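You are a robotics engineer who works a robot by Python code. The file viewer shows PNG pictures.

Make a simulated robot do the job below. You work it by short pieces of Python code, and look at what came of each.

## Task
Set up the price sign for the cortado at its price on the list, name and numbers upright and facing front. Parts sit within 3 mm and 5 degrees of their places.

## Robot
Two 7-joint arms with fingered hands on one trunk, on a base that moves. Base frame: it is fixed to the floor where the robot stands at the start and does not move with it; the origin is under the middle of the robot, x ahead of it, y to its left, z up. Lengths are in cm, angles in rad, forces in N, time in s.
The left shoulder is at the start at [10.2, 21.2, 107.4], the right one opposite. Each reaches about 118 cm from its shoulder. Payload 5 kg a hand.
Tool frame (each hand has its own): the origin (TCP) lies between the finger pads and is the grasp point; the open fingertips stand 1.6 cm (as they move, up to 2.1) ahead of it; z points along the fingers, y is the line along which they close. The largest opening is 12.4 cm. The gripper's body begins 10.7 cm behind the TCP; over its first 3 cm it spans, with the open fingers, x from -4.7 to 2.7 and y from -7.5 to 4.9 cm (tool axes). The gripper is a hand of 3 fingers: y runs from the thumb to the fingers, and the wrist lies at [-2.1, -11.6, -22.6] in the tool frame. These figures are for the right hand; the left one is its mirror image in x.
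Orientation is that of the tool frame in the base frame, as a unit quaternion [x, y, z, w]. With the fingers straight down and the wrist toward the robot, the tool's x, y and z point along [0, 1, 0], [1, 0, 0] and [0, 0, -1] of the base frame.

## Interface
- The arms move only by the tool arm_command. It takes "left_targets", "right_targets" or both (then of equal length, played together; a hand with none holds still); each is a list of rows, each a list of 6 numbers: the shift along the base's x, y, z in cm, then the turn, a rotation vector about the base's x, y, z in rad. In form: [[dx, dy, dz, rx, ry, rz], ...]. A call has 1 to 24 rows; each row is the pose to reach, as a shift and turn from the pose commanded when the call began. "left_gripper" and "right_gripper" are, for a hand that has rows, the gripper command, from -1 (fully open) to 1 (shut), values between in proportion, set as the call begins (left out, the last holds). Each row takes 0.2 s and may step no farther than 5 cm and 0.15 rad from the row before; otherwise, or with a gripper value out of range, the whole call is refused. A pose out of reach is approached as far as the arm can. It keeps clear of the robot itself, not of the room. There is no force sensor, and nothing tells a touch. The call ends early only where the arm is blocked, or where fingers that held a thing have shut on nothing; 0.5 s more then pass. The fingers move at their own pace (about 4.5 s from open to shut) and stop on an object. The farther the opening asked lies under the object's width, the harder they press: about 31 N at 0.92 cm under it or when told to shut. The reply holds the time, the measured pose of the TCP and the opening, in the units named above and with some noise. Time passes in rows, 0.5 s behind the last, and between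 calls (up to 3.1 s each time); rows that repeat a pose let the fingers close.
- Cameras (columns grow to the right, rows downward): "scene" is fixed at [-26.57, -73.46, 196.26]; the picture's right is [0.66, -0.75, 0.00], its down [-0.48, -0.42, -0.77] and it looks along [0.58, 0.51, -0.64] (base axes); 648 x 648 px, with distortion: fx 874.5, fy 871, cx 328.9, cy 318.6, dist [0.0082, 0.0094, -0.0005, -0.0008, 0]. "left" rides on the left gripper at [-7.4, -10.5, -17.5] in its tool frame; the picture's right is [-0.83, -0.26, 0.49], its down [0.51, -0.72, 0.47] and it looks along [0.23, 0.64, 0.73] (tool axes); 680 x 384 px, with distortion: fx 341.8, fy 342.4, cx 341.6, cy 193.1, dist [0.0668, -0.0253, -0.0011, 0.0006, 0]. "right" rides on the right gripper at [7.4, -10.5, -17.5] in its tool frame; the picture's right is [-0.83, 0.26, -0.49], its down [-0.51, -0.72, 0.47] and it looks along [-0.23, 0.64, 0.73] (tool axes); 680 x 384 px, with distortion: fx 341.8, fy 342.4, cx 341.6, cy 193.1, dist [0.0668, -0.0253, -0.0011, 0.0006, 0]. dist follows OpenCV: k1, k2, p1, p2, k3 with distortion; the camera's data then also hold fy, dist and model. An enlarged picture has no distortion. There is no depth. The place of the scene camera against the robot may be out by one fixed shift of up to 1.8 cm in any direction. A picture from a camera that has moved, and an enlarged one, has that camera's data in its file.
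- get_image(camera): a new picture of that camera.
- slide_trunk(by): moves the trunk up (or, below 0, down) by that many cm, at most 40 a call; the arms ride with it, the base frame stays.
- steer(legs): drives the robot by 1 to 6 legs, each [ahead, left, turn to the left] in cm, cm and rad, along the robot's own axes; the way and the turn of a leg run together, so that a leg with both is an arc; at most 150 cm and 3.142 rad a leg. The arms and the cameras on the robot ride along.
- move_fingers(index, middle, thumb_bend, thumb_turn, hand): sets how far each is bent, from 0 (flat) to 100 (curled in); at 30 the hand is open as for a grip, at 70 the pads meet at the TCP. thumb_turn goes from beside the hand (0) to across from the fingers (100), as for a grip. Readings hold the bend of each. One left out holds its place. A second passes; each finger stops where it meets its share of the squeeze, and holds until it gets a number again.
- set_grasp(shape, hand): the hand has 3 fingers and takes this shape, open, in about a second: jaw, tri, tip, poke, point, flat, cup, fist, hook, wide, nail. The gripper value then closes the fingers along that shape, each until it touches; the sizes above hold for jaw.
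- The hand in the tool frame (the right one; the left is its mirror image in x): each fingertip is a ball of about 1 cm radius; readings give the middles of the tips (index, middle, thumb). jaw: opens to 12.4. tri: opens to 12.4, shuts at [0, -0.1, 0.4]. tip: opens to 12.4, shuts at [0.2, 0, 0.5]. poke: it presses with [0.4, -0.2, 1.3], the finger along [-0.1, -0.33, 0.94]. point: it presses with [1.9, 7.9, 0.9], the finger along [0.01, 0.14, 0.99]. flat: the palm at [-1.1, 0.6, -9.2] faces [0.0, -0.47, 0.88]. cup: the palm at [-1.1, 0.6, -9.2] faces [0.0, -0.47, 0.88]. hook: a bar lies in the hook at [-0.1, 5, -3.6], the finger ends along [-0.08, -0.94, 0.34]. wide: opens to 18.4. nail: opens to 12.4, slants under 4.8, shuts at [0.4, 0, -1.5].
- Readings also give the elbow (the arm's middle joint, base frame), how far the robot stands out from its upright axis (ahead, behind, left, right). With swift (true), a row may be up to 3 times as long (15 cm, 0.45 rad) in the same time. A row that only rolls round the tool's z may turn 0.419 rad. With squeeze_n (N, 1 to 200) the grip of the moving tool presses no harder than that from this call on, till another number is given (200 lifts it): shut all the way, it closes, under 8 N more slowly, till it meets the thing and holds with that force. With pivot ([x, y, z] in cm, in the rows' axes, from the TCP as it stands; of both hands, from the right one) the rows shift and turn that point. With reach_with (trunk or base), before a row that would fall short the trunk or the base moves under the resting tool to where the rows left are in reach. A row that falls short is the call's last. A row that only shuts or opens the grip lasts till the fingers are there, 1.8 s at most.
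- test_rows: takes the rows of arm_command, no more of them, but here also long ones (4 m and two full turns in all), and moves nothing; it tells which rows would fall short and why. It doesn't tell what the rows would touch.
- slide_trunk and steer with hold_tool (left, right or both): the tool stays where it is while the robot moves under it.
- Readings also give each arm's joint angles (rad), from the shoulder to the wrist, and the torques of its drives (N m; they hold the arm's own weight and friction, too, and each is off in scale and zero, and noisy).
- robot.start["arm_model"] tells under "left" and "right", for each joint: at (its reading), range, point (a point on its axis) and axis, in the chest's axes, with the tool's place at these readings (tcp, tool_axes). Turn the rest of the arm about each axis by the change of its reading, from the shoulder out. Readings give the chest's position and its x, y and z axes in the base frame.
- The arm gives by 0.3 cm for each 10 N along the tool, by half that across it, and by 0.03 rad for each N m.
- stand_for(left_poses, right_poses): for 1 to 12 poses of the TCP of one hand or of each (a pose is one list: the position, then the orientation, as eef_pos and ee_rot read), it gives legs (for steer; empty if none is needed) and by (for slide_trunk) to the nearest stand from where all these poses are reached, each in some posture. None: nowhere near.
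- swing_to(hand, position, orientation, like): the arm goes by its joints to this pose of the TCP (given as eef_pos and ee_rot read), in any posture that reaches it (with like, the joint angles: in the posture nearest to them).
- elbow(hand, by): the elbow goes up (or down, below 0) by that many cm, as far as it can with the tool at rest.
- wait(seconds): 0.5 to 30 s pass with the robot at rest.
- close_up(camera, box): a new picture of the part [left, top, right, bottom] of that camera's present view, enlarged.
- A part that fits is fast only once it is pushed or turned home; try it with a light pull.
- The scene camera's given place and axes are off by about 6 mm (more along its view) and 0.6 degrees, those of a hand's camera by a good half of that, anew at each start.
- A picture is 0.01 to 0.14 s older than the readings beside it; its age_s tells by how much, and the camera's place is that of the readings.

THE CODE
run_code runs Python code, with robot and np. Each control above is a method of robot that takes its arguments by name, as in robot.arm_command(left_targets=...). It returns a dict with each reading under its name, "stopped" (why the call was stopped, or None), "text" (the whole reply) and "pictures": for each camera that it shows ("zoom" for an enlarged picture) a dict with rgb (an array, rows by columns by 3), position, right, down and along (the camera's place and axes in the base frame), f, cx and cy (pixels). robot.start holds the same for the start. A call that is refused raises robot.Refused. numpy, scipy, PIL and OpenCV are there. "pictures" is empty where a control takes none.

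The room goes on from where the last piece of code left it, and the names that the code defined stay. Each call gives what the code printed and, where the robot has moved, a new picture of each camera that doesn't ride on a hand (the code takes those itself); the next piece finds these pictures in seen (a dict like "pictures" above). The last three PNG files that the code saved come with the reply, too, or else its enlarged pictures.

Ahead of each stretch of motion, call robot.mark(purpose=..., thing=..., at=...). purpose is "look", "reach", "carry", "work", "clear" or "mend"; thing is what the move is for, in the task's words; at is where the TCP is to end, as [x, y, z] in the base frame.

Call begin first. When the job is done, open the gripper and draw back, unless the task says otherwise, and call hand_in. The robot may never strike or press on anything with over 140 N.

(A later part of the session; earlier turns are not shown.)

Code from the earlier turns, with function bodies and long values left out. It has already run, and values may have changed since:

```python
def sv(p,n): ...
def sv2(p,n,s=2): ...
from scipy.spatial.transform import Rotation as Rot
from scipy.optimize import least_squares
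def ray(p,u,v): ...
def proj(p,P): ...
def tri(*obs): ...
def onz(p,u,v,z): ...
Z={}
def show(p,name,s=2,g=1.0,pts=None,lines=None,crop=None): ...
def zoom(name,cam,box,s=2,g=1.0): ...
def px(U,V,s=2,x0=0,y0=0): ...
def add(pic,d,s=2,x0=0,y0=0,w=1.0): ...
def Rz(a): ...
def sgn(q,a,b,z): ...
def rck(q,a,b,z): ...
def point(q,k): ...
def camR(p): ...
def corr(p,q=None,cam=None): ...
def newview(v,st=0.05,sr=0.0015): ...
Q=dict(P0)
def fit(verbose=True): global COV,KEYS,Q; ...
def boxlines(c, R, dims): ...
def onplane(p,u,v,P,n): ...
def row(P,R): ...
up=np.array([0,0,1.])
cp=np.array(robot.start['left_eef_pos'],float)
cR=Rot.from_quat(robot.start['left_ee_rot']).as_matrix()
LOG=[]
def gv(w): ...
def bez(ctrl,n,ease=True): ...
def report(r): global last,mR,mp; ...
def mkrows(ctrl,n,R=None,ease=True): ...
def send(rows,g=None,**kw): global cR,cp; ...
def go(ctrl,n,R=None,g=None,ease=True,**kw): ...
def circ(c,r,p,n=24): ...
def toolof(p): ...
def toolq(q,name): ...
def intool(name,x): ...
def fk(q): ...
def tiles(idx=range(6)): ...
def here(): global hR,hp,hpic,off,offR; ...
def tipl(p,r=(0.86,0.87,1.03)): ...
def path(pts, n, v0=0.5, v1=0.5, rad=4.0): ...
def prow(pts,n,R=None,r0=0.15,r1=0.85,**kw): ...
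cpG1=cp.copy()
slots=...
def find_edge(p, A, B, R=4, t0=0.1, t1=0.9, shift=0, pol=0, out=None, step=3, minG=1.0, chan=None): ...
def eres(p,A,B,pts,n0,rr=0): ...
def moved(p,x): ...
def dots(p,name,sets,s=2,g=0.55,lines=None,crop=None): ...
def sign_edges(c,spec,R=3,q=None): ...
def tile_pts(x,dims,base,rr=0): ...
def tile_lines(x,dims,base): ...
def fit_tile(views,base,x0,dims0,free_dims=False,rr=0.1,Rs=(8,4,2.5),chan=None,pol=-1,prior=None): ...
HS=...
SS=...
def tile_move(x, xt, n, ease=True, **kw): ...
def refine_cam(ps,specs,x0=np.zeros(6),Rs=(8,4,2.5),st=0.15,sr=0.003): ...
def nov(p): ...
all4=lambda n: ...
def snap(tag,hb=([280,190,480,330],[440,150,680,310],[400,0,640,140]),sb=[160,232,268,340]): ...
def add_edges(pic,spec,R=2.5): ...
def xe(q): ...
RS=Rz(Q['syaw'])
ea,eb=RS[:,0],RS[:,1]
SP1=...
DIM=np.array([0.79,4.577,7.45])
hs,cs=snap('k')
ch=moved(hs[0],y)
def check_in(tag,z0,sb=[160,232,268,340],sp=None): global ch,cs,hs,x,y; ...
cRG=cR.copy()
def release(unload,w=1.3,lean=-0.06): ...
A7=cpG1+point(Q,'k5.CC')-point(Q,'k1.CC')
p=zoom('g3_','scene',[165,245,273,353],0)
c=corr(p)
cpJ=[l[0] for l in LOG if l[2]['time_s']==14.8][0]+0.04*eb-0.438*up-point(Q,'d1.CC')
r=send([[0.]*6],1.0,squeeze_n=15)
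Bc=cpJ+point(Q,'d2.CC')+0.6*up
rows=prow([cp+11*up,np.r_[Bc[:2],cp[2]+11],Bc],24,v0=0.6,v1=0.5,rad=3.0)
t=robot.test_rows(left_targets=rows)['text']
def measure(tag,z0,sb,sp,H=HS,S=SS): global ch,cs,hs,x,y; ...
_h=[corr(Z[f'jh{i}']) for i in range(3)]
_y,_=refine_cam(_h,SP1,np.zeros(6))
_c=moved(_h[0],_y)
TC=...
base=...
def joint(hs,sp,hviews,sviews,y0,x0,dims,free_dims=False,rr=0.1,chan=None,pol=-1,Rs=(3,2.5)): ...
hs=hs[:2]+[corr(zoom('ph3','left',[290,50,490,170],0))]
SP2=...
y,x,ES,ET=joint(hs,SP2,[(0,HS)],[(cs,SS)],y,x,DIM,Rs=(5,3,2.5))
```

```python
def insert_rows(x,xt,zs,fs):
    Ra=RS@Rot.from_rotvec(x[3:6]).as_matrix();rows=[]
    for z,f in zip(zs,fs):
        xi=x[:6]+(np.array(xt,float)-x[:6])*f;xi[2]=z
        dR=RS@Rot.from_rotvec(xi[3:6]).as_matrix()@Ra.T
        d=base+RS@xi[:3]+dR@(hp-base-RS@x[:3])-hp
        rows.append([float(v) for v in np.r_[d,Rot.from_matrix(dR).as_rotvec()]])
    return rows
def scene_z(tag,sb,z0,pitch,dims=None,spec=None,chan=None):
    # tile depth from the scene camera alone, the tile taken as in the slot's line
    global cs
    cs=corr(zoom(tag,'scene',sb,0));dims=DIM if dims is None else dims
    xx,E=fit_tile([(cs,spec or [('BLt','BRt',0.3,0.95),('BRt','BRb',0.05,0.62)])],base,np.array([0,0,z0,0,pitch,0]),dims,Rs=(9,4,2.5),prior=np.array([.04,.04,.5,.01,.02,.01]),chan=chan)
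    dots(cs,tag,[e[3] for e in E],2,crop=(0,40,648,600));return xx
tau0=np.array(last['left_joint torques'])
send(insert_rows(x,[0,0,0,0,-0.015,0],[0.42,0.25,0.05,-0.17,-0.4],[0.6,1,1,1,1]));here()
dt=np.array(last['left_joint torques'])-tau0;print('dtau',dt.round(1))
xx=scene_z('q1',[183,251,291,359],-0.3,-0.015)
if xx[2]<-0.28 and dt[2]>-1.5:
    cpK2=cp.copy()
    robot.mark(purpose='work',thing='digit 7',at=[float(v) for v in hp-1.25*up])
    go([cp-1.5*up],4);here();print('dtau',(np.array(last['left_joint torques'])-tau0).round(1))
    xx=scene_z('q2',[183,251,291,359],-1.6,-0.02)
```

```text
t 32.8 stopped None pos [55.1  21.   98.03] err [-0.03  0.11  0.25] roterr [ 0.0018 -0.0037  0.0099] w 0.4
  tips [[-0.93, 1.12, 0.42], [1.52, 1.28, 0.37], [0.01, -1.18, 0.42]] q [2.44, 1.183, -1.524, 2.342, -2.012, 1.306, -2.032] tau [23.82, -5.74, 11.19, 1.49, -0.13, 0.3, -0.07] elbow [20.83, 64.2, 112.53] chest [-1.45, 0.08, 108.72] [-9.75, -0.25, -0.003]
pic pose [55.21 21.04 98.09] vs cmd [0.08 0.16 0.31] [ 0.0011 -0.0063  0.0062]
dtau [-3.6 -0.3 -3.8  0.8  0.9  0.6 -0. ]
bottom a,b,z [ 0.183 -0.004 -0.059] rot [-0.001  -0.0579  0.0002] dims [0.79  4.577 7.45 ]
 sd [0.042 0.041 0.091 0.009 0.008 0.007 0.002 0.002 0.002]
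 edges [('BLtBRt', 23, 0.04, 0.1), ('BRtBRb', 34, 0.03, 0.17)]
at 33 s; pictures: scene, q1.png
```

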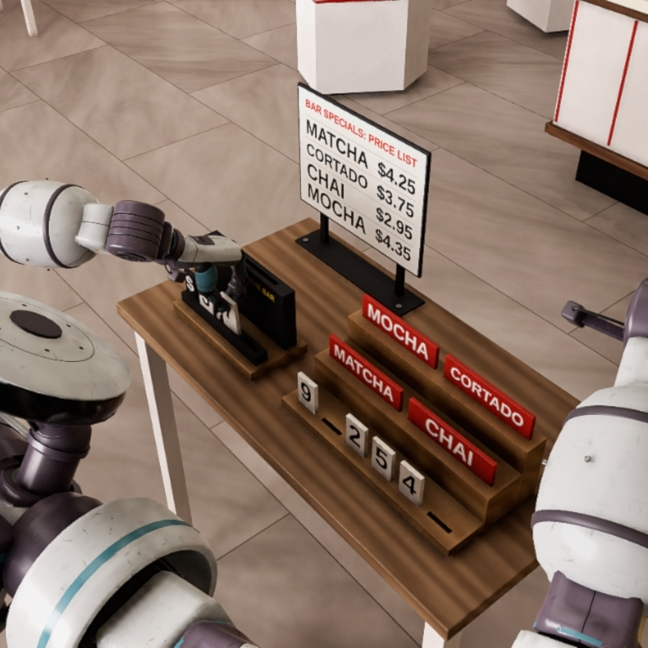

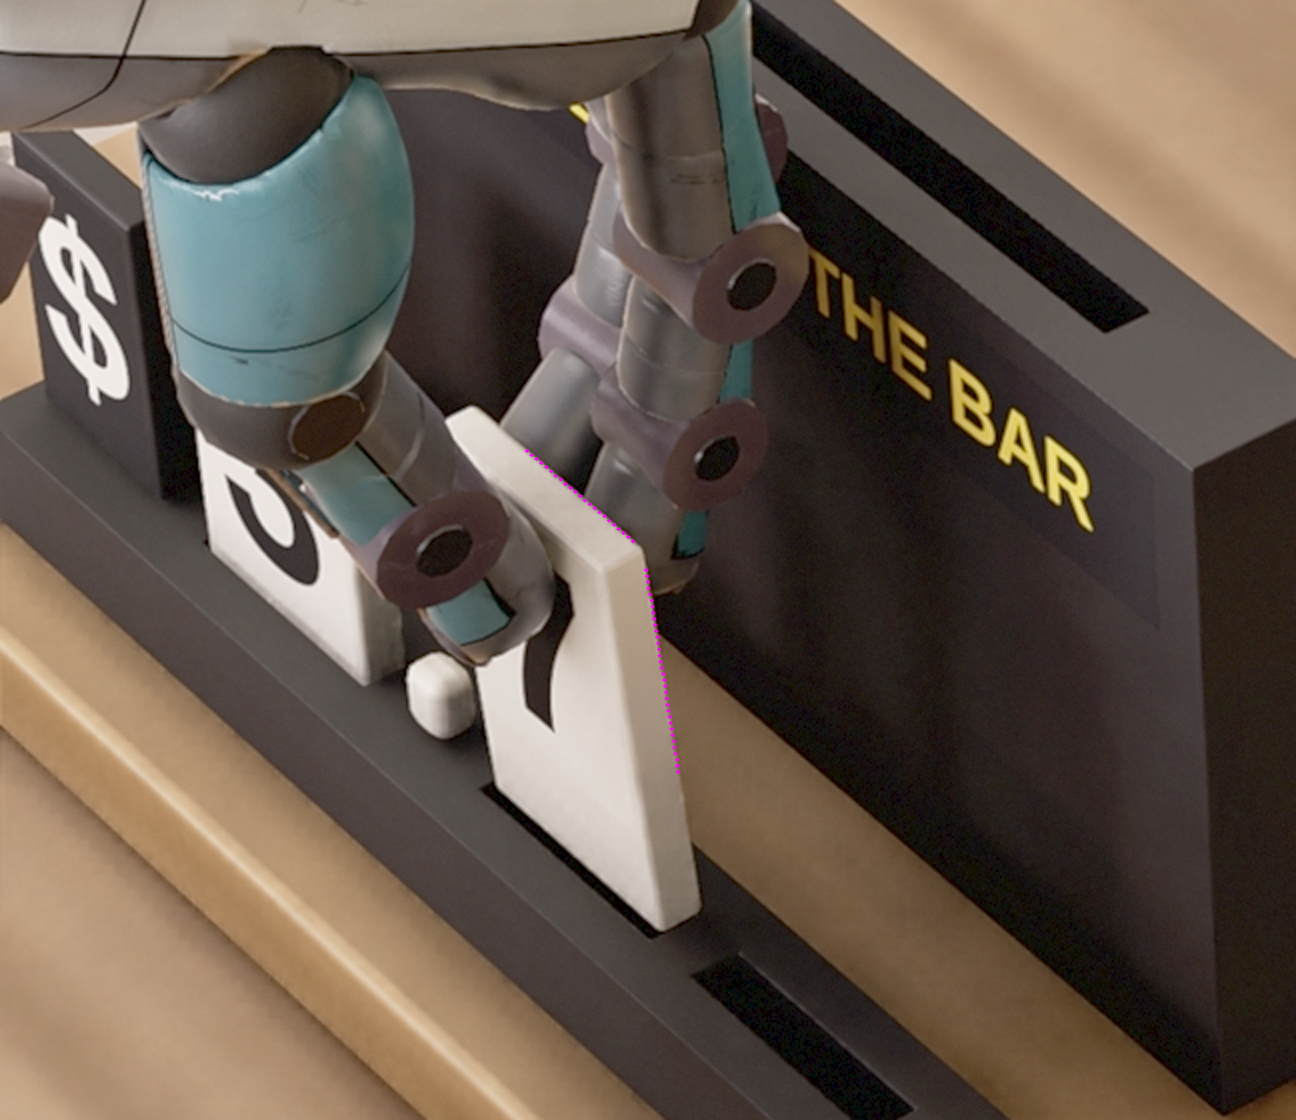

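```python
HB2=([280,190,480,330],[440,150,680,310],[290,50,490,170])
def meas2(tag,sb,sp,x0,hb=HB2,H=HS,S=SS,pics=True):
    global hs,cs,ch,x,y
    hs,cs=snap(tag,hb=hb,sb=sb)
    y,_=refine_cam(hs,sp,np.zeros(6),Rs=(10,5,2.5))
    y,x,ES,ET=joint(hs,sp,[(0,H)],[(cs,S)],y,np.array(x0,float),DIM,Rs=(5,3,2.5));ch=moved(hs[0],y)
    if pics:
        dots(ch,tag+'1',[e[3] for e in ET if isinstance(e[0],int)]+[e[3] for e in ES if e[0]==0],3,lines=tile_lines(x,x[6:],base)+slots(),crop=(180,110,680,385))
        dots(cs,tag+'2',[e[3] for e in ET if e[0] is cs],2,lines=tile_lines(x,x[6:],base),crop=(0,40,520,600))
sb2=[183,251,291,359]
meas2('r',sb2,SP2,[0.24,0,0,0,-0.06,0],pics=False)
robot.mark(purpose='mend',thing='digit 7',at=[float(v) for v in hp+0.3*up])
go([cp+0.6*up],2);here()
meas2('u',sb2,SP2,[0.15,0,0.2,0,-0.04,0])
```

```text
cam [-0.1401 -0.0127 -0.0112  0.0037  0.0058 -0.0047] [('d2.FLFR', -0.1), ('d2.FRBR', 0.2), ('d3.FLFR', 0.3), ('d3.FLBL', 0.1), ('rt.BLBR', 0.3), ('d3.FLFR', 0.1), ('d3.FLBL', 0.1), ('rt.BLBR', 0.3), ('bb.FLFR', 0.3), ('ns.FLFR', 0.1), ('bt.FRBR', 0.4)]
cam [-0.1416 -0.0815  0.0073  0.0011  0.006  -0.0039]
bottom [ 0.146 -0.089  0.027] rot [-0.0033 -0.0612  0.0009] dims [0.791 4.577 7.449] sd [0.007 0.007 0.012 0.002 0.001 0.002 0.003 0.003 0.003]
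[('d2.FLFR', -0.1), ('d2.FRBR', 0.1), ('d3.FLFR', 0.1), ('d3.FLBL', 0.1), ('rt.BLBR', 0.3), ('d3.FLFR', 0.0), ('d3.FLBL', 0.1), ('rt.BLBR', 0.3), ('bb.FLFR', 0.5), ('ns.FLFR', -0.1), ('bt.FRBR', 0.4)]
[('BLtBRt', 27, -0.2, 0.1), ('BRtBRb', 40, -0.1, 0.1), ('BRbFRb', 5, 0.1, 0.1), ('FLbFRb', 40, 0.1, 0.1), ('FLbFLt', 15, -0.2, 0.2), ('BLtBRt', 23, 0.1, 0.1), ('BRtBRb', 40, 0.1, 0.2), ('BRbFRb', 4, -0.1, 0.1), ('FLbFRb', 31, -0.1, 0.1), ('FLbFLt', 19, 0.1, 0.1)]
t 33.5 stopped None pos [55.21 21.04 98.39] err [0.08 0.15 0.01] roterr [-0.0005 -0.0006  0.0055] w 0.4
  tips [[-0.85, 1.07, 0.51], [1.52, 1.28, 0.37], [0.02, -1.08, 0.38]] q [2.442, 1.182, -1.518, 2.34, -2.004, 1.309, -2.037] tau [28.3, -6.28, 15.17, 0.58, -0.91, -0.14, 0.01] elbow [21.37, 64.37, 113.22] chest [-1.37, 0.04, 108.76] [-9.75, -0.25, -0.003]
pic pose [55.27 21.11 98.46] vs cmd [0.14 0.22 0.07] [ 0.0004 -0.0034  0.008 ]
cam [-0.0749  0.081   0.0863  0.0043  0.0081 -0.0025] [('d2.FLFR', 0.1), ('d2.FRBR', 0.7), ('d3.FLFR', 0.3), ('d3.FLBL', 0.1), ('rt.BLBR', 0.3), ('d3.FLFR', 0.1), ('d3.FLBL', 0.3), ('rt.BLBR', 0.3), ('bb.FLFR', 0.3), ('ns.FLFR', 0.1), ('bt.FRBR', -0.1)]
cam [-0.0614  0.0325  0.0965  0.0025  0.0077 -0.0019]
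bottom [ 0.144 -0.069  0.181] rot [-0.0082 -0.0506  0.0178] dims [0.79  4.577 7.45 ] sd [0.007 0.008 0.011 0.002 0.001 0.002 0.003 0.003 0.003]
[('d2.FLFR', 0.1), ('d2.FRBR', 0.7), ('d3.FLFR', 0.2), ('d3.FLBL', 0.3), ('rt.BLBR', 0.3), ('d3.FLFR', 0.1), ('d3.FLBL', 0.3), ('rt.BLBR', 0.4), ('bb.FLFR', 0.5), ('ns.FLFR', -0.1), ('bt.FRBR', 0.1)]
[('BLtBRt', 27, -0.0, 0.1), ('BRtBRb', 40, -0.1, 0.1), ('BRbFRb', 5, 0.1, 0.1), ('FLbFRb', 40, 0.1, 0.1), ('FLbFLt', 17, -0.1, 0.6), ('BLtBRt', 23, 0.1, 0.1), ('BRtBRb', 40, 0.1, 0.2), ('BRbFRb', 4, -0.1, 0.1), ('FLbFRb', 31, -0.1, 0.1), ('FLbFLt', 19, 0.1, 0.1)]
at 34 s; pictures: scene, u1.png, u2.png
```

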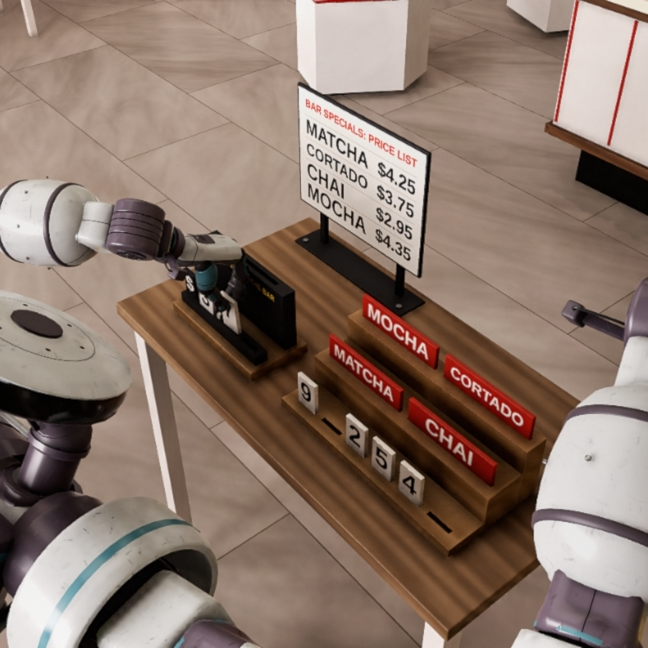

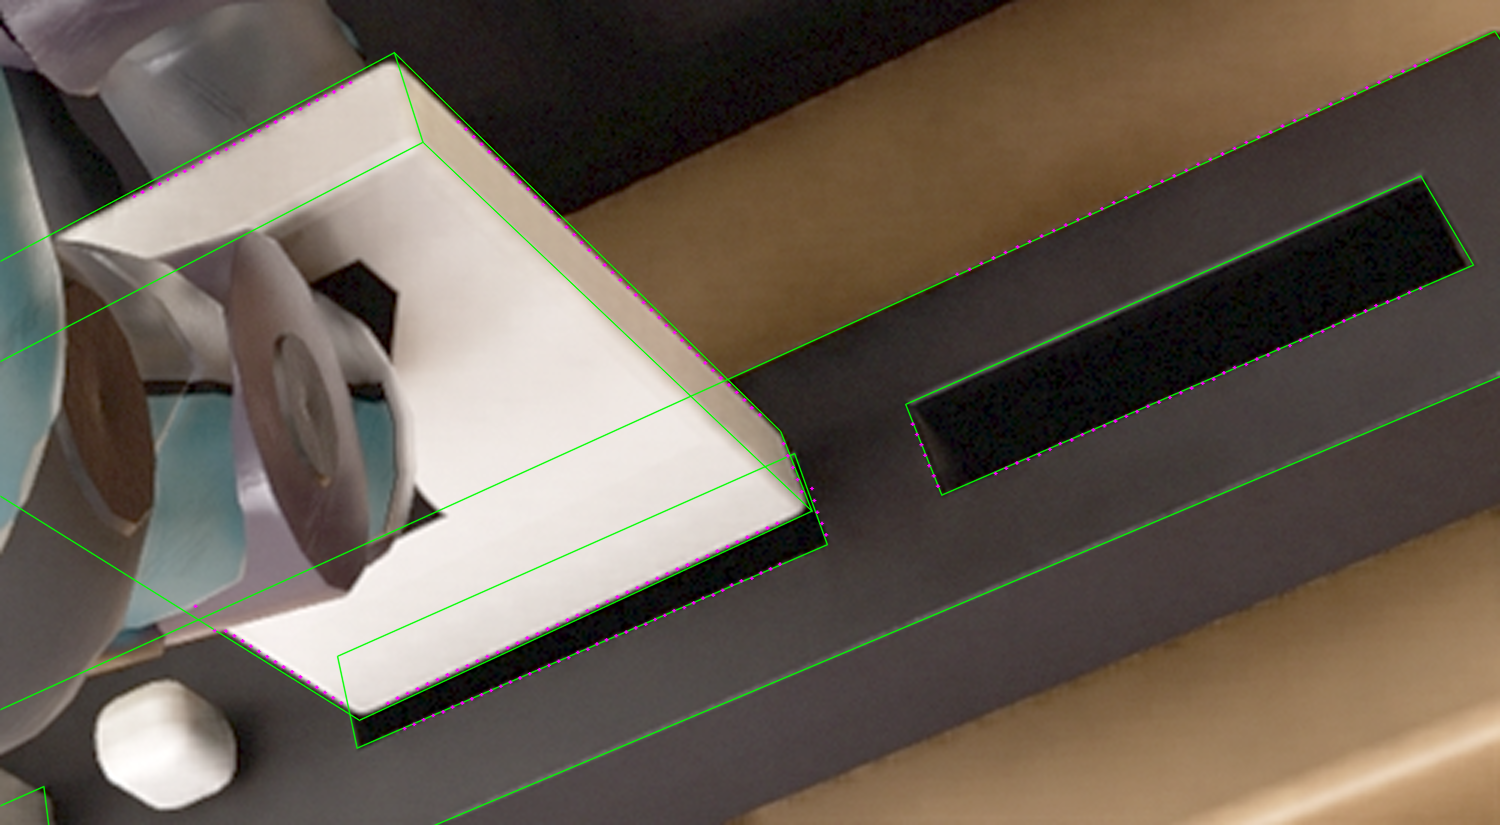

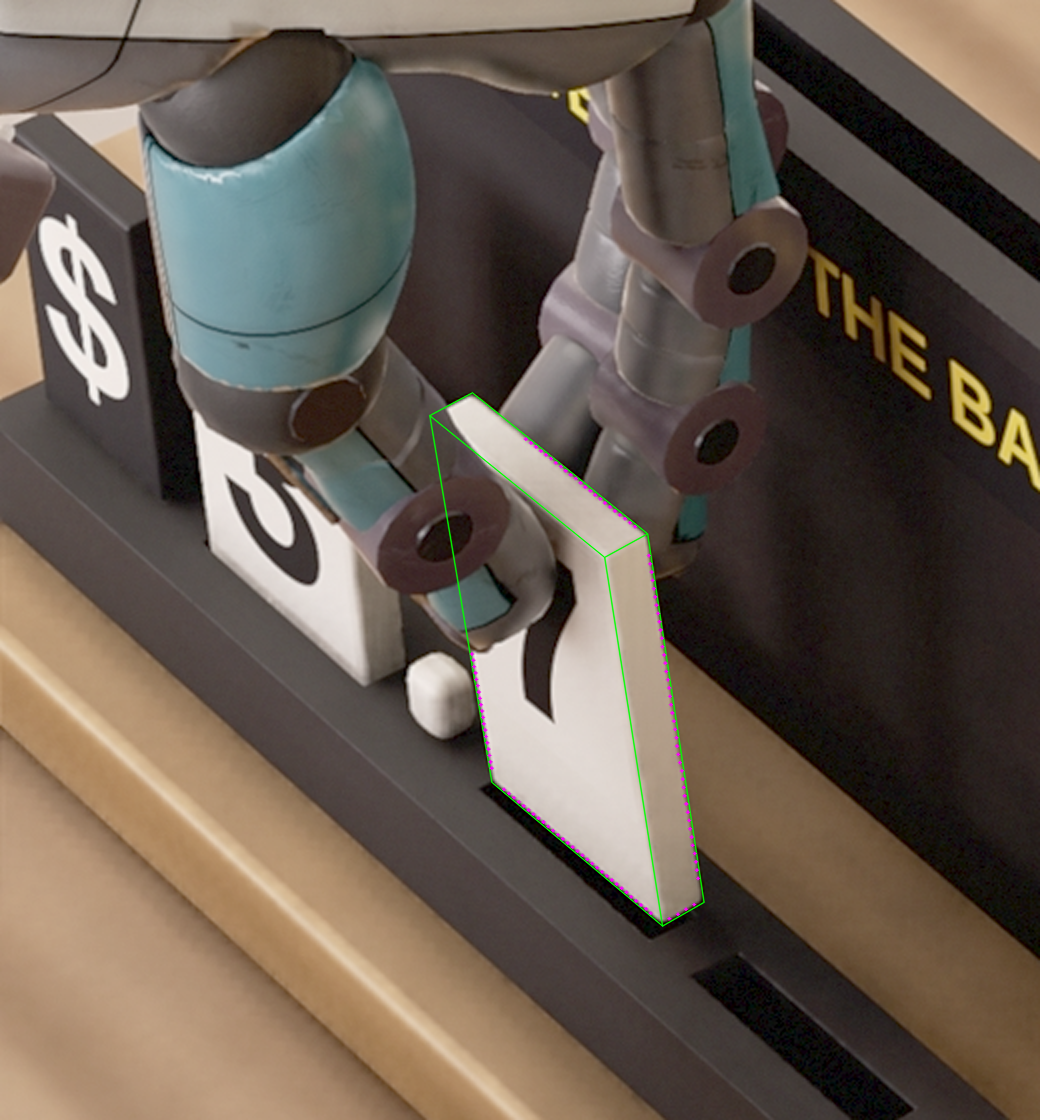

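```python
send(insert_rows(x,[-0.005,0,0,0,-0.04,0],[0.19,0.19],[0.6,1]));here()
meas2('v',sb2,SP2,[0,0,0.19,0,-0.04,0])
```

```text
t 34.2 stopped None pos [55.16 21.05 98.38] err [ 0.1   0.13 -0.02] roterr [ 0.0021 -0.0022  0.0082] w 0.4
  tips [[-0.85, 1.07, 0.51], [1.52, 1.28, 0.37], [0.02, -1.08, 0.38]] q [2.443, 1.178, -1.518, 2.334, -1.988, 1.311, -2.059] tau [28.4, -5.68, 14.88, -0.01, -0.91, -0.11, 0.01] elbow [21.08, 63.81, 112.83] chest [-1.39, 0.03, 108.77] [-9.75, -0.25, -0.003]
pic pose [55.24 21.03 98.49] vs cmd [0.18 0.11 0.09] [ 0.0002 -0.002   0.0081]
cam [-0.0627  0.1643  0.1152  0.004   0.0055 -0.0044] [('d2.FLFR', 0.1), ('d2.FRBR', 0.8), ('d3.FLFR', 0.3), ('d3.FLBL', 0.2), ('rt.BLBR', 0.3), ('d3.FLFR', 0.1), ('d3.FLBL', 0.2), ('rt.BLBR', 0.5), ('bb.FLFR', 0.3), ('ns.FLFR', 0.1), ('bt.FRBR', -0.1)]
cam [-0.0433  0.0996  0.1251  0.0015  0.0047 -0.0038]
bottom [ 0.013 -0.02   0.164] rot [ 0.     -0.0396  0.0035] dims [0.79  4.576 7.45 ] sd [0.007 0.008 0.011 0.002 0.001 0.002 0.003 0.003 0.003]
[('d2.FLFR', 0.1), ('d2.FRBR', 0.7), ('d3.FLFR', 0.1), ('d3.FLBL', 0.3), ('rt.BLBR', 0.3), ('d3.FLFR', 0.1), ('d3.FLBL', 0.3), ('rt.BLBR', 0.5), ('bb.FLFR', 0.5), ('ns.FLFR', -0.0), ('bt.FRBR', 0.1)]
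[('BLtBRt', 27, -0.1, 0.1), ('BRtBRb', 40, -0.1, 0.1), ('BRbFRb', 5, 0.1, 0.1), ('FLbFRb', 40, 0.0, 0.1), ('FLbFLt', 17, -0.2, 0.6), ('BLtBRt', 23, 0.1, 0.1), ('BRtBRb', 40, 0.1, 0.2), ('BRbFRb', 4, -0.1, 0.0), ('FLbFRb', 31, -0.1, 0.1), ('FLbFLt', 19, 0.1, 0.1)]
at 34 s; pictures: scene, v1.png, v2.png
```

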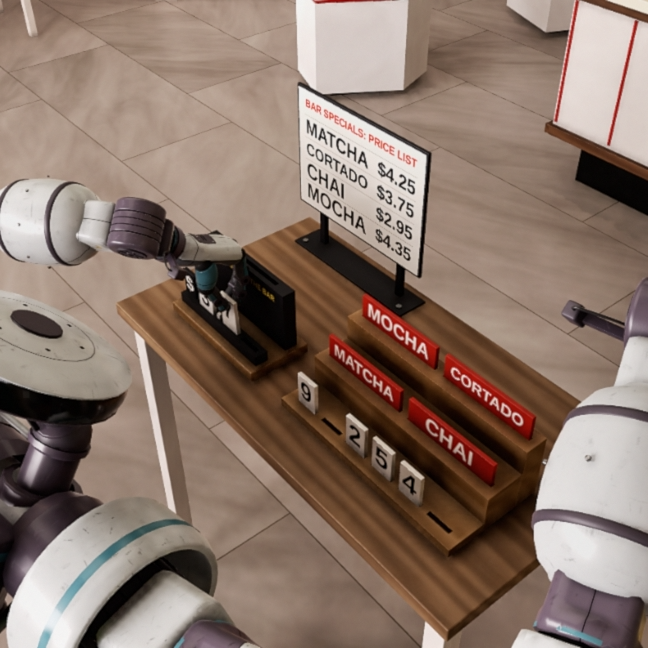

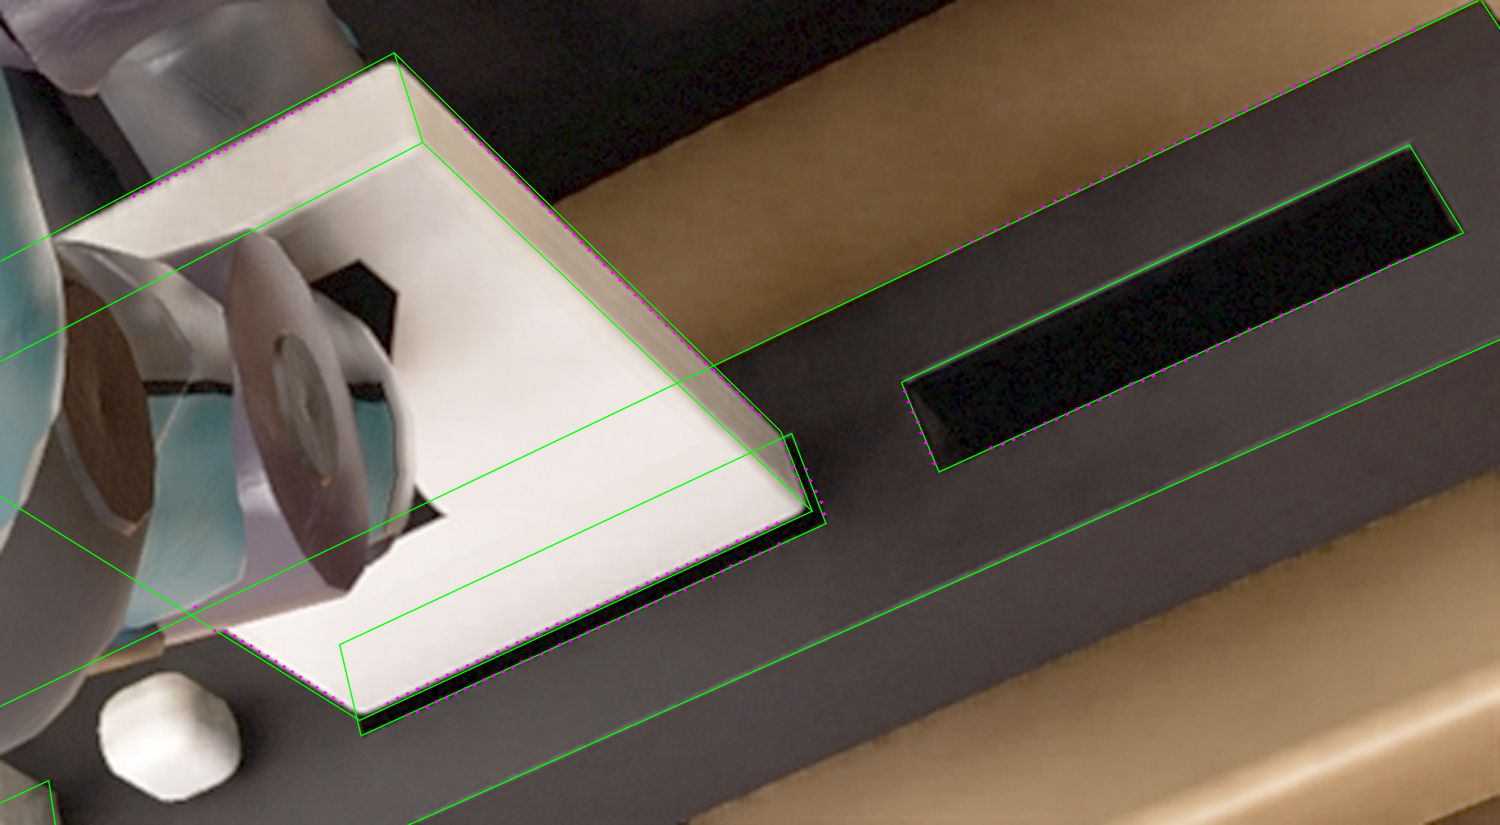

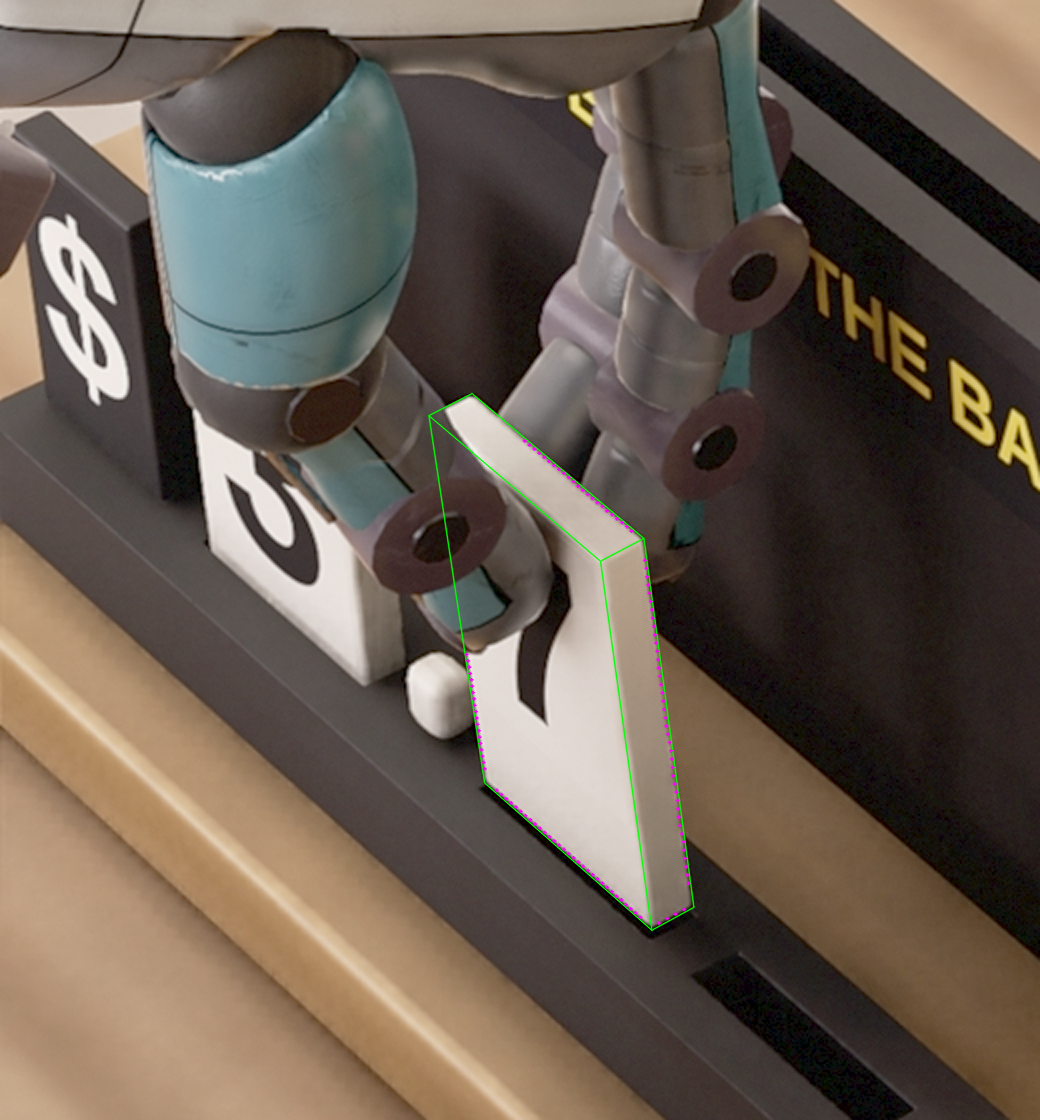

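```python
tau0=np.array(last['left_joint torques'])
robot.mark(purpose='carry',thing='digit 7',at=[float(v) for v in hp-1.8*up])
send(insert_rows(x,[-0.012,-0.005,0,x[3],x[4],x[5]],[0.04,-0.12,-0.32],[1,1,1]));here()
dt=np.array(last['left_joint torques'])-tau0;print('dtau',dt.round(1))
xx=scene_z('q1',sb2,-0.3,-0.04)
if xx[2]<-0.2 and dt[2]>-1.3:
    robot.mark(purpose='work',thing='digit 7',at=[float(v) for v in hp-1.33*up])
    go([cp-1.55*up+0.04*ea],4);here();print('dtau',(np.array(last['left_joint torques'])-tau0).round(1))
    xx=scene_z('q2',sb2,-1.6,-0.04)
```

```text
t 35.0 stopped None pos [55.19 21.01 97.98] err [0.15 0.07 0.06] roterr [ 0.0021 -0.0022  0.0082] w 0.4
  tips [[-0.85, 1.07, 0.51], [1.52, 1.28, 0.37], [0.02, -1.08, 0.38]] q [2.438, 1.182, -1.52, 2.337, -1.997, 1.307, -2.058] tau [27.64, -5.18, 15.01, 0.73, -1.03, -0.2, -0.01] elbow [21.18, 63.77, 112.36] chest [-1.39, 0.03, 108.77] [-9.75, -0.25, -0.003]
pic pose [55.19 21.17 98.02] vs cmd [0.15 0.24 0.1 ] [ 0.001 -0.003  0.009]
dtau [-0.8  0.5  0.1  0.7 -0.1 -0.1 -0. ]
bottom a,b,z [-0.04   0.014 -0.245] rot [-0.0023 -0.042  -0.0005] dims [0.79  4.577 7.45 ]
 sd [0.044 0.048 0.092 0.009 0.007 0.007 0.002 0.002 0.002]
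 edges [('BLtBRt', 23, 0.04, 0.17), ('BRtBRb', 34, 0.01, 0.14)]
t 36.1 stopped None pos [55.23 21.03 96.43] err [0.15 0.1  0.06] roterr [ 0.0021 -0.0022  0.0082] w 0.4
  tips [[-0.85, 1.07, 0.51], [1.52, 1.28, 0.37], [0.0, -1.11, 0.38]] q [2.41, 1.185, -1.529, 2.344, -2.032, 1.292, -2.047] tau [27.11, -4.19, 14.17, 1.12, -0.7, 0.17, -0.08] elbow [21.06, 64.31, 111.76] chest [-1.4, 0.03, 108.77] [-9.75, -0.25, -0.003]
pic pose [55.34 20.99 96.48] vs cmd [0.26 0.05 0.12] [ 0.0005 -0.0012  0.0088]
dtau [-1.3  1.5 -0.7  1.1  0.2  0.3 -0.1]
bottom a,b,z [ 0.009 -0.006 -1.693] rot [ 0.0013 -0.0316  0.0016] dims [0.79  4.577 7.45 ]
 sd [0.03  0.038 0.086 0.009 0.007 0.007 0.002 0.002 0.002]
 edges [('BLtBRt', 23, 0.01, 0.14), ('BRtBRb', 33, 0.04, 0.16)]
at 36 s; pictures: scene, q1.png, q2.png
```

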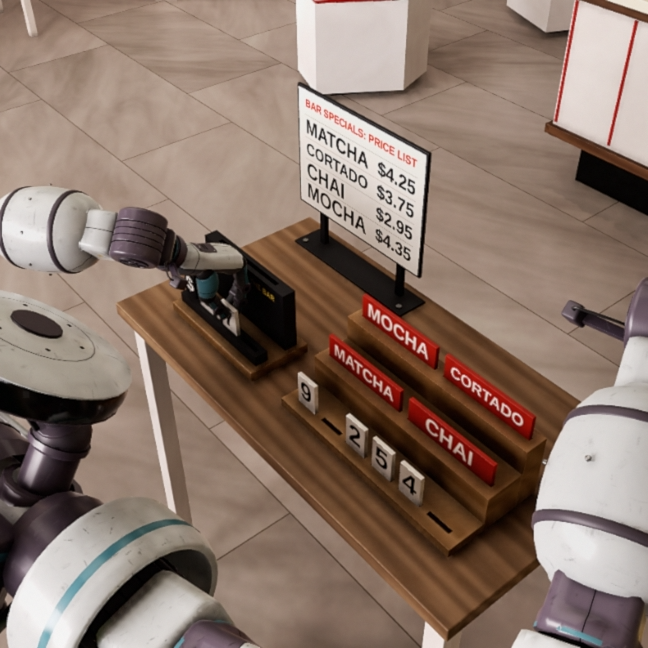

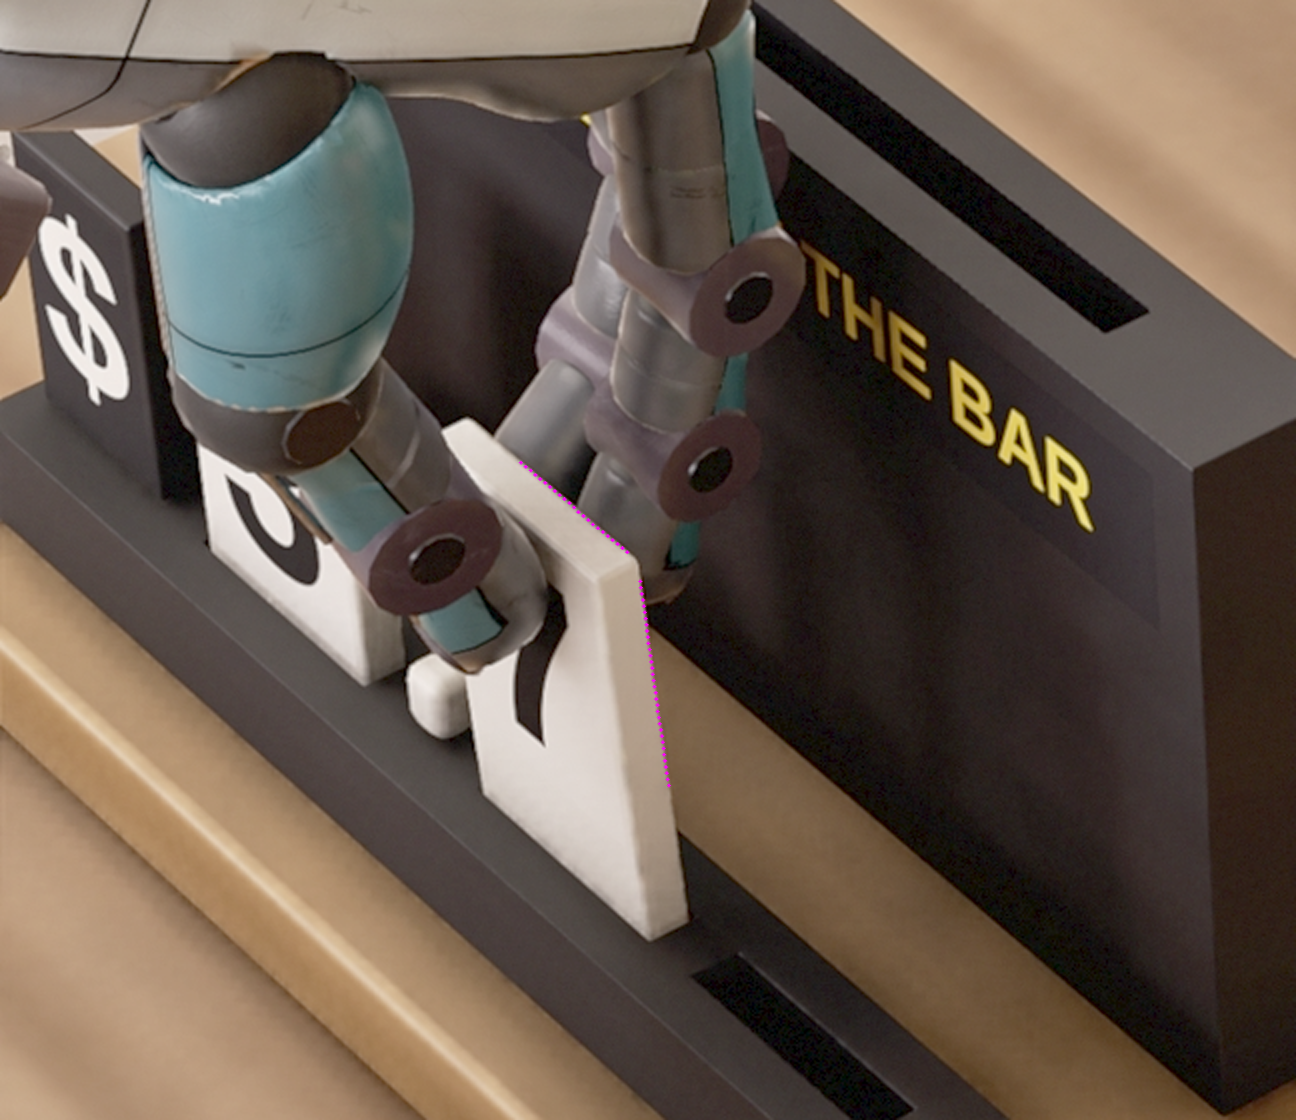

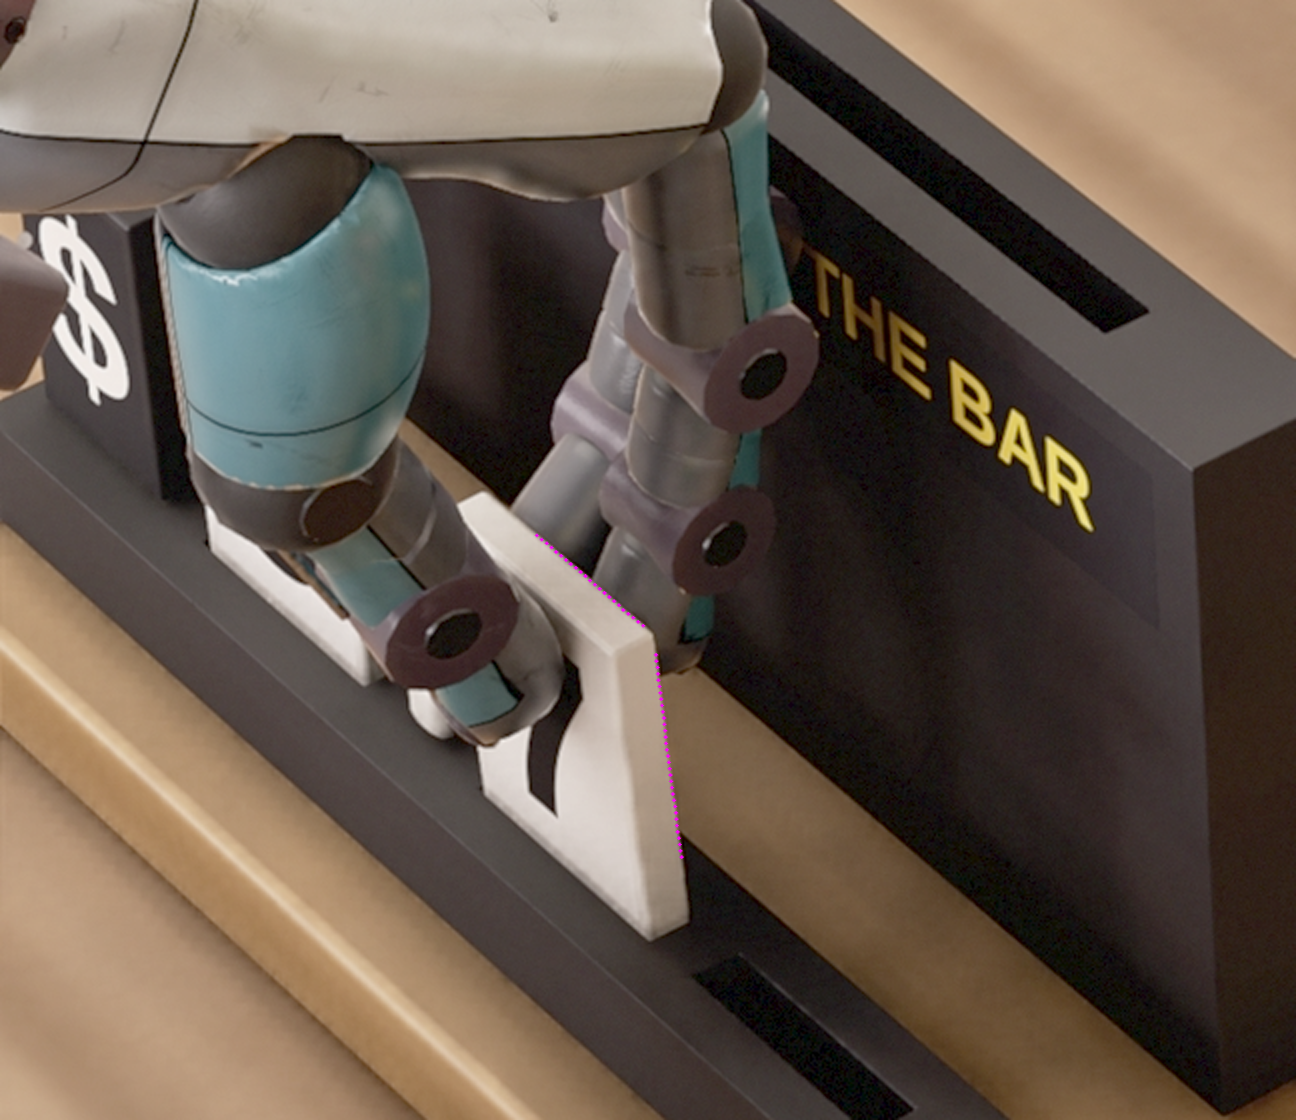

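```python
robot.mark(purpose='clear',thing='digit 7',at=[float(v) for v in hp+3.5*up])
release(0.12,lean=-0.07)
A5=cpG1+point(Q,'k3.CC')-point(Q,'k1.CC')
rows=prow([cp+3.5*up-1.0*ea,np.r_[A5[:2],cp[2]+2.5],A5],18,cRG,v0=1.2,v1=0.5,rad=3.0)
t=robot.test_rows(left_targets=rows)['text'];print(t)
if t.startswith('every') and not last['stopped']:
    robot.mark(purpose='reach',thing='digit 5',at=[float(v) for v in A5+[.2,.1,0.1]])
    send(rows,gv(2.4));here()
    p=zoom('g1_','left',[280,190,480,330],0);c=corr(p);show(c,'g1',2,0.65,lines=tipl(c)+tiles([3]))
p=zoom('g3_','scene',[170,255,278,363],0);c=corr(p);show(c,'g3',1,0.55,lines=tile_lines(np.array([0,0,-1.65,0,0,0]),DIM,base))
```

```text
t 37.4 stopped None pos [55.15 21.21 99.95] err [ 0.22  0.25 -0.04] roterr [ 0.004  -0.005   0.0108] w 1.18
  tips [[-0.82, 1.59, 0.45], [1.61, 1.65, 0.53], [0.05, -1.71, 0.43]] q [2.468, 1.203, -1.52, 2.367, -2.04, 1.288, -2.037] tau [26.41, -6.68, 14.36, 0.07, -1.02, -0.06, 0.03] elbow [19.75, 64.56, 113.01] chest [-1.41, 0.01, 108.8] [-9.75, -0.25, -0.003]
every row is in reach
left fingertips at the last pose, as now bent (base frame): [[49.8, -21.5, 94.3], [50.2, -19.1, 94.2], [46.7, -20.2, 93.9]]
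t 41.5 stopped None pos [ 48.25 -20.38  94.56] err [0.07 0.21 0.06] roterr [ 0.0013 -0.0026  0.005 ] w 2.29
  tips [[-0.84, 2.2, 0.48], [1.65, 2.18, 0.54], [-0.04, -2.32, 0.45]] q [2.477, 0.185, -1.611, 2.131, -2.108, 1.614, -1.326] tau [37.08, 2.53, 15.71, -0.13, -1.33, 0.81, 0.02] elbow [46.23, 26.74, 120.27] chest [-1.56, 0.05, 108.91] [-9.75, -0.25, -0.003]
pic pose [ 48.37 -20.42  94.49] vs cmd [ 0.19  0.17 -0.01] [ 0.0032 -0.004   0.0046]
at 41 s; pictures: scene, g1.png, g3.png
```

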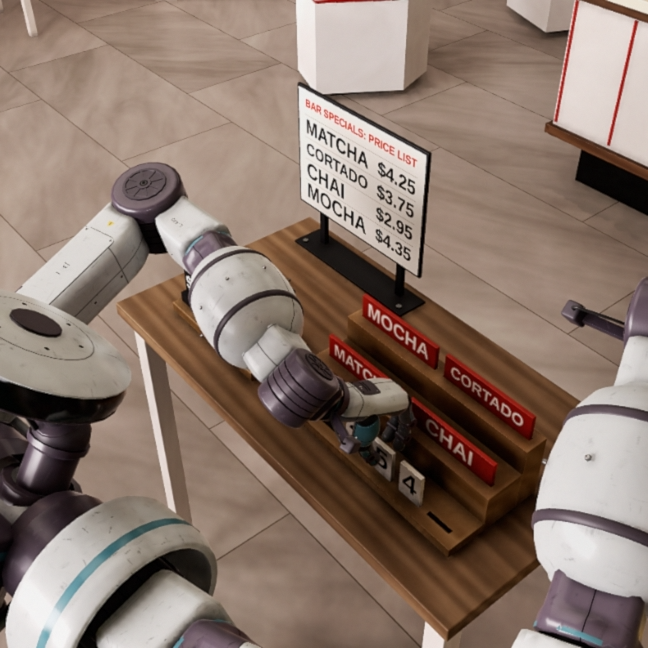

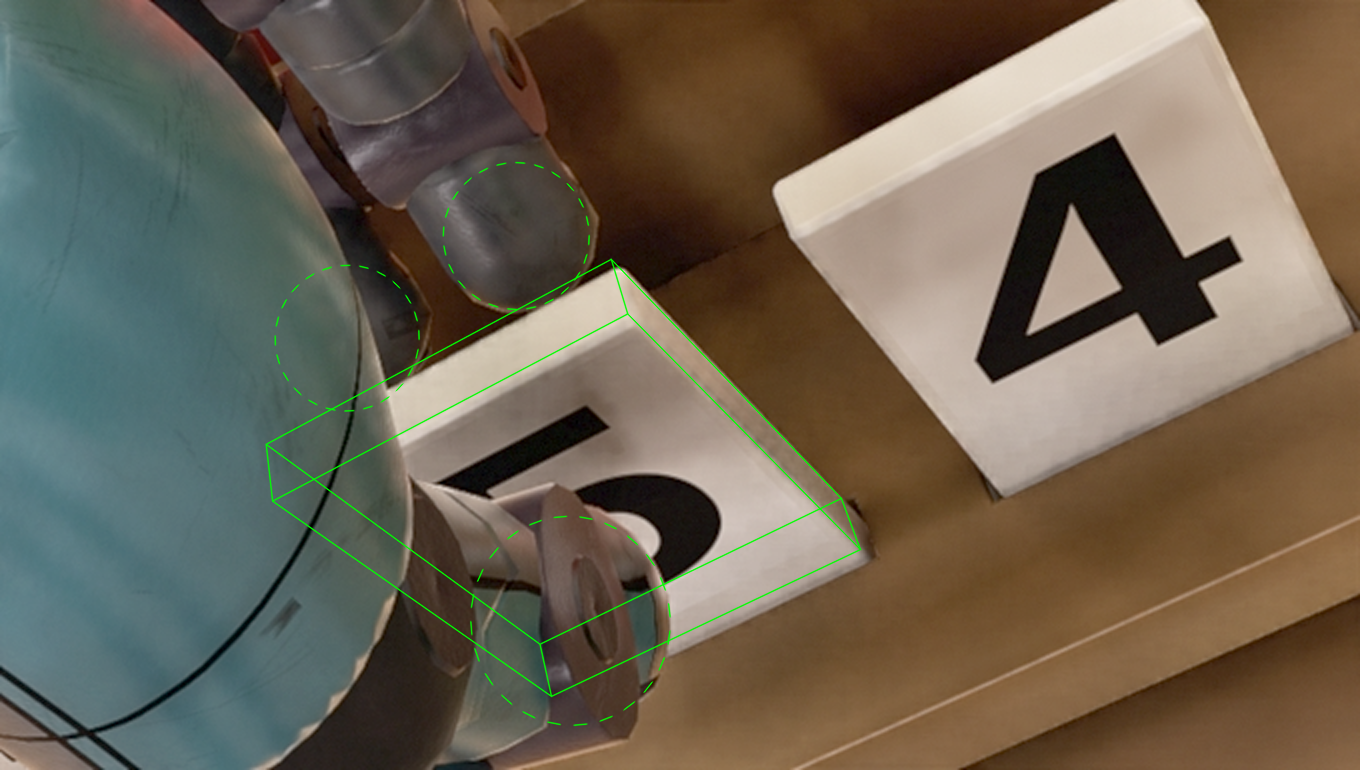

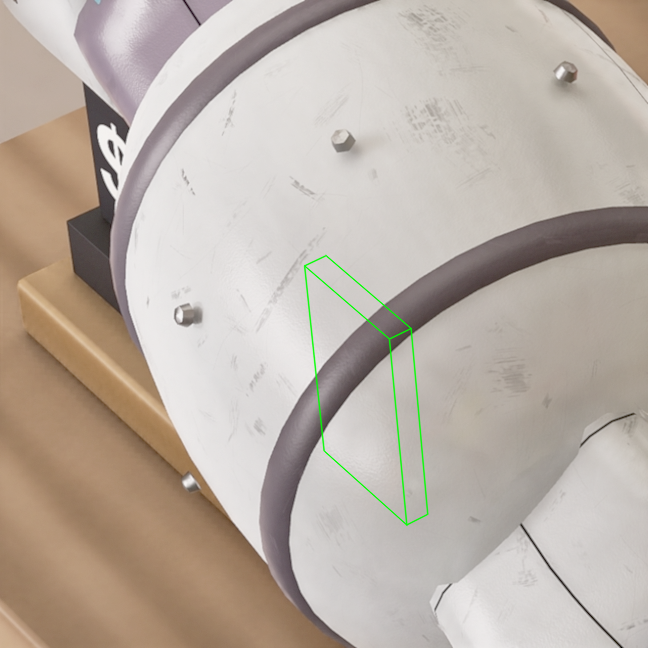

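```python
r=send([[0.]*6],1.0,squeeze_n=15)
Bc=cpJ+point(Q,'d3.CC')+0.7*up-0.04*ea
rows=prow([cp+11*up,np.r_[Bc[:2],cp[2]+11],Bc],21,Rz(0.024)@cRG,v0=0.6,v1=0.5,rad=3.0,r0=0.25,r1=0.75)
t=robot.test_rows(left_targets=rows)['text'];print(t)
sb3=[200,266,308,374]
if t.startswith('every') and not r['stopped'] and r['left_gripper_width']>0.1:
    robot.mark(purpose='carry',thing='digit 5',at=[float(v) for v in Bc-2.35*up+[.25,.1,.05]])
    send(rows);here();base=point(Q,'d3.CC')
    show(corr(hpic),'l',2,0.6,lines=slots())
    HB3=([280,190,480,330],[260,90,460,210])
    SP3=[['d3.F',('d3.R',0.1,0.6),('rt.B',0.94,0.99),'rt.R',('rb.F',0.82,0.98)],['bt.R',('bt.B',0.92,0.99)]]
    meas2('w',sb3,SP3,[0,0,0.7,0,-0.018,0],hb=HB3)
```

```text
t 43.0 stopped None pos [ 48.26 -20.38  94.56] err [0.08 0.21 0.06] roterr [ 0.0013 -0.0026  0.005 ] w 0.42
  tips [[-0.8, 1.13, 0.48], [1.48, 1.13, 0.49], [0.02, -1.17, 0.36]] q [2.477, 0.185, -1.609, 2.131, -2.108, 1.614, -1.326] tau [37.39, 2.46, 15.76, 0.23, -1.34, 0.9, 0.02] elbow [46.23, 26.74, 120.27] chest [-1.54, 0.04, 108.89] [-9.75, -0.25, -0.003]
every row is in reach
left fingertips at the last pose, as now bent (base frame): [[55.3, 14.4, 98.6], [55.7, 16.7, 98.5], [53.1, 15.5, 98.4]]
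t 47.5 stopped None pos [54.2  15.33 98.84] err [ 0.06  0.11 -0.03] roterr [ 0.001  -0.0064  0.0038] w 0.4
  tips [[-0.8, 1.13, 0.48], [1.48, 1.13, 0.49], [0.02, -1.17, 0.36]] q [2.423, 1.061, -1.484, 2.365, -2.033, 1.386, -1.915] tau [29.83, -3.98, 14.8, 0.49, -1.13, -0.01, 0.02] elbow [25.98, 61.46, 113.53] chest [-1.45, 0.1, 108.73] [-9.75, -0.25, -0.003]
pic pose [54.39 15.47 98.96] vs cmd [0.25 0.25 0.08] [ 0.0011 -0.0059  0.0035]
cam [ 0.0846 -0.0122  0.1109  0.0002  0.0013  0.0023] [('d3.FLFR', 0.1), ('d3.FRBR', -0.8), ('rt.BLBR', 0.1), ('rt.FRBR', 0.2), ('rb.FLFR', -0.1), ('bt.FRBR', 0.0), ('bt.BLBR', -0.1)]
cam [0.1112 0.0518 0.0898 0.0026 0.0003 0.002 ]
bottom [0.012 0.094 0.599] rot [-0.0093 -0.0176  0.0239] dims [0.79  4.578 7.45 ] sd [0.007 0.008 0.012 0.002 0.001 0.002 0.003 0.004 0.003]
[('d3.FLFR', 0.3), ('d3.FRBR', -0.8), ('rt.BLBR', 0.1), ('rt.FRBR', 0.2), ('rb.FLFR', -0.1), ('bt.FRBR', -0.1), ('bt.BLBR', -0.1)]
[('BLtBRt', 27, 0.0, 0.1), ('BRtBRb', 40, 0.0, 0.1), ('BRbFRb', 5, 0.0, 0.0), ('FLbFRb', 40, -0.2, 0.1), ('FLbFLt', 18, 0.1, 0.1), ('BLtBRt', 24, 0.1, 0.2), ('BRtBRb', 40, -0.1, 0.1), ('BRbFRb', 4, 0.1, 0.0), ('FLbFRb', 33, 0.1, 0.1), ('FLbFLt', 19, 0.0, 0.1)]
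at 48 s; pictures: scene, l.png, w1.png, w2.png
```

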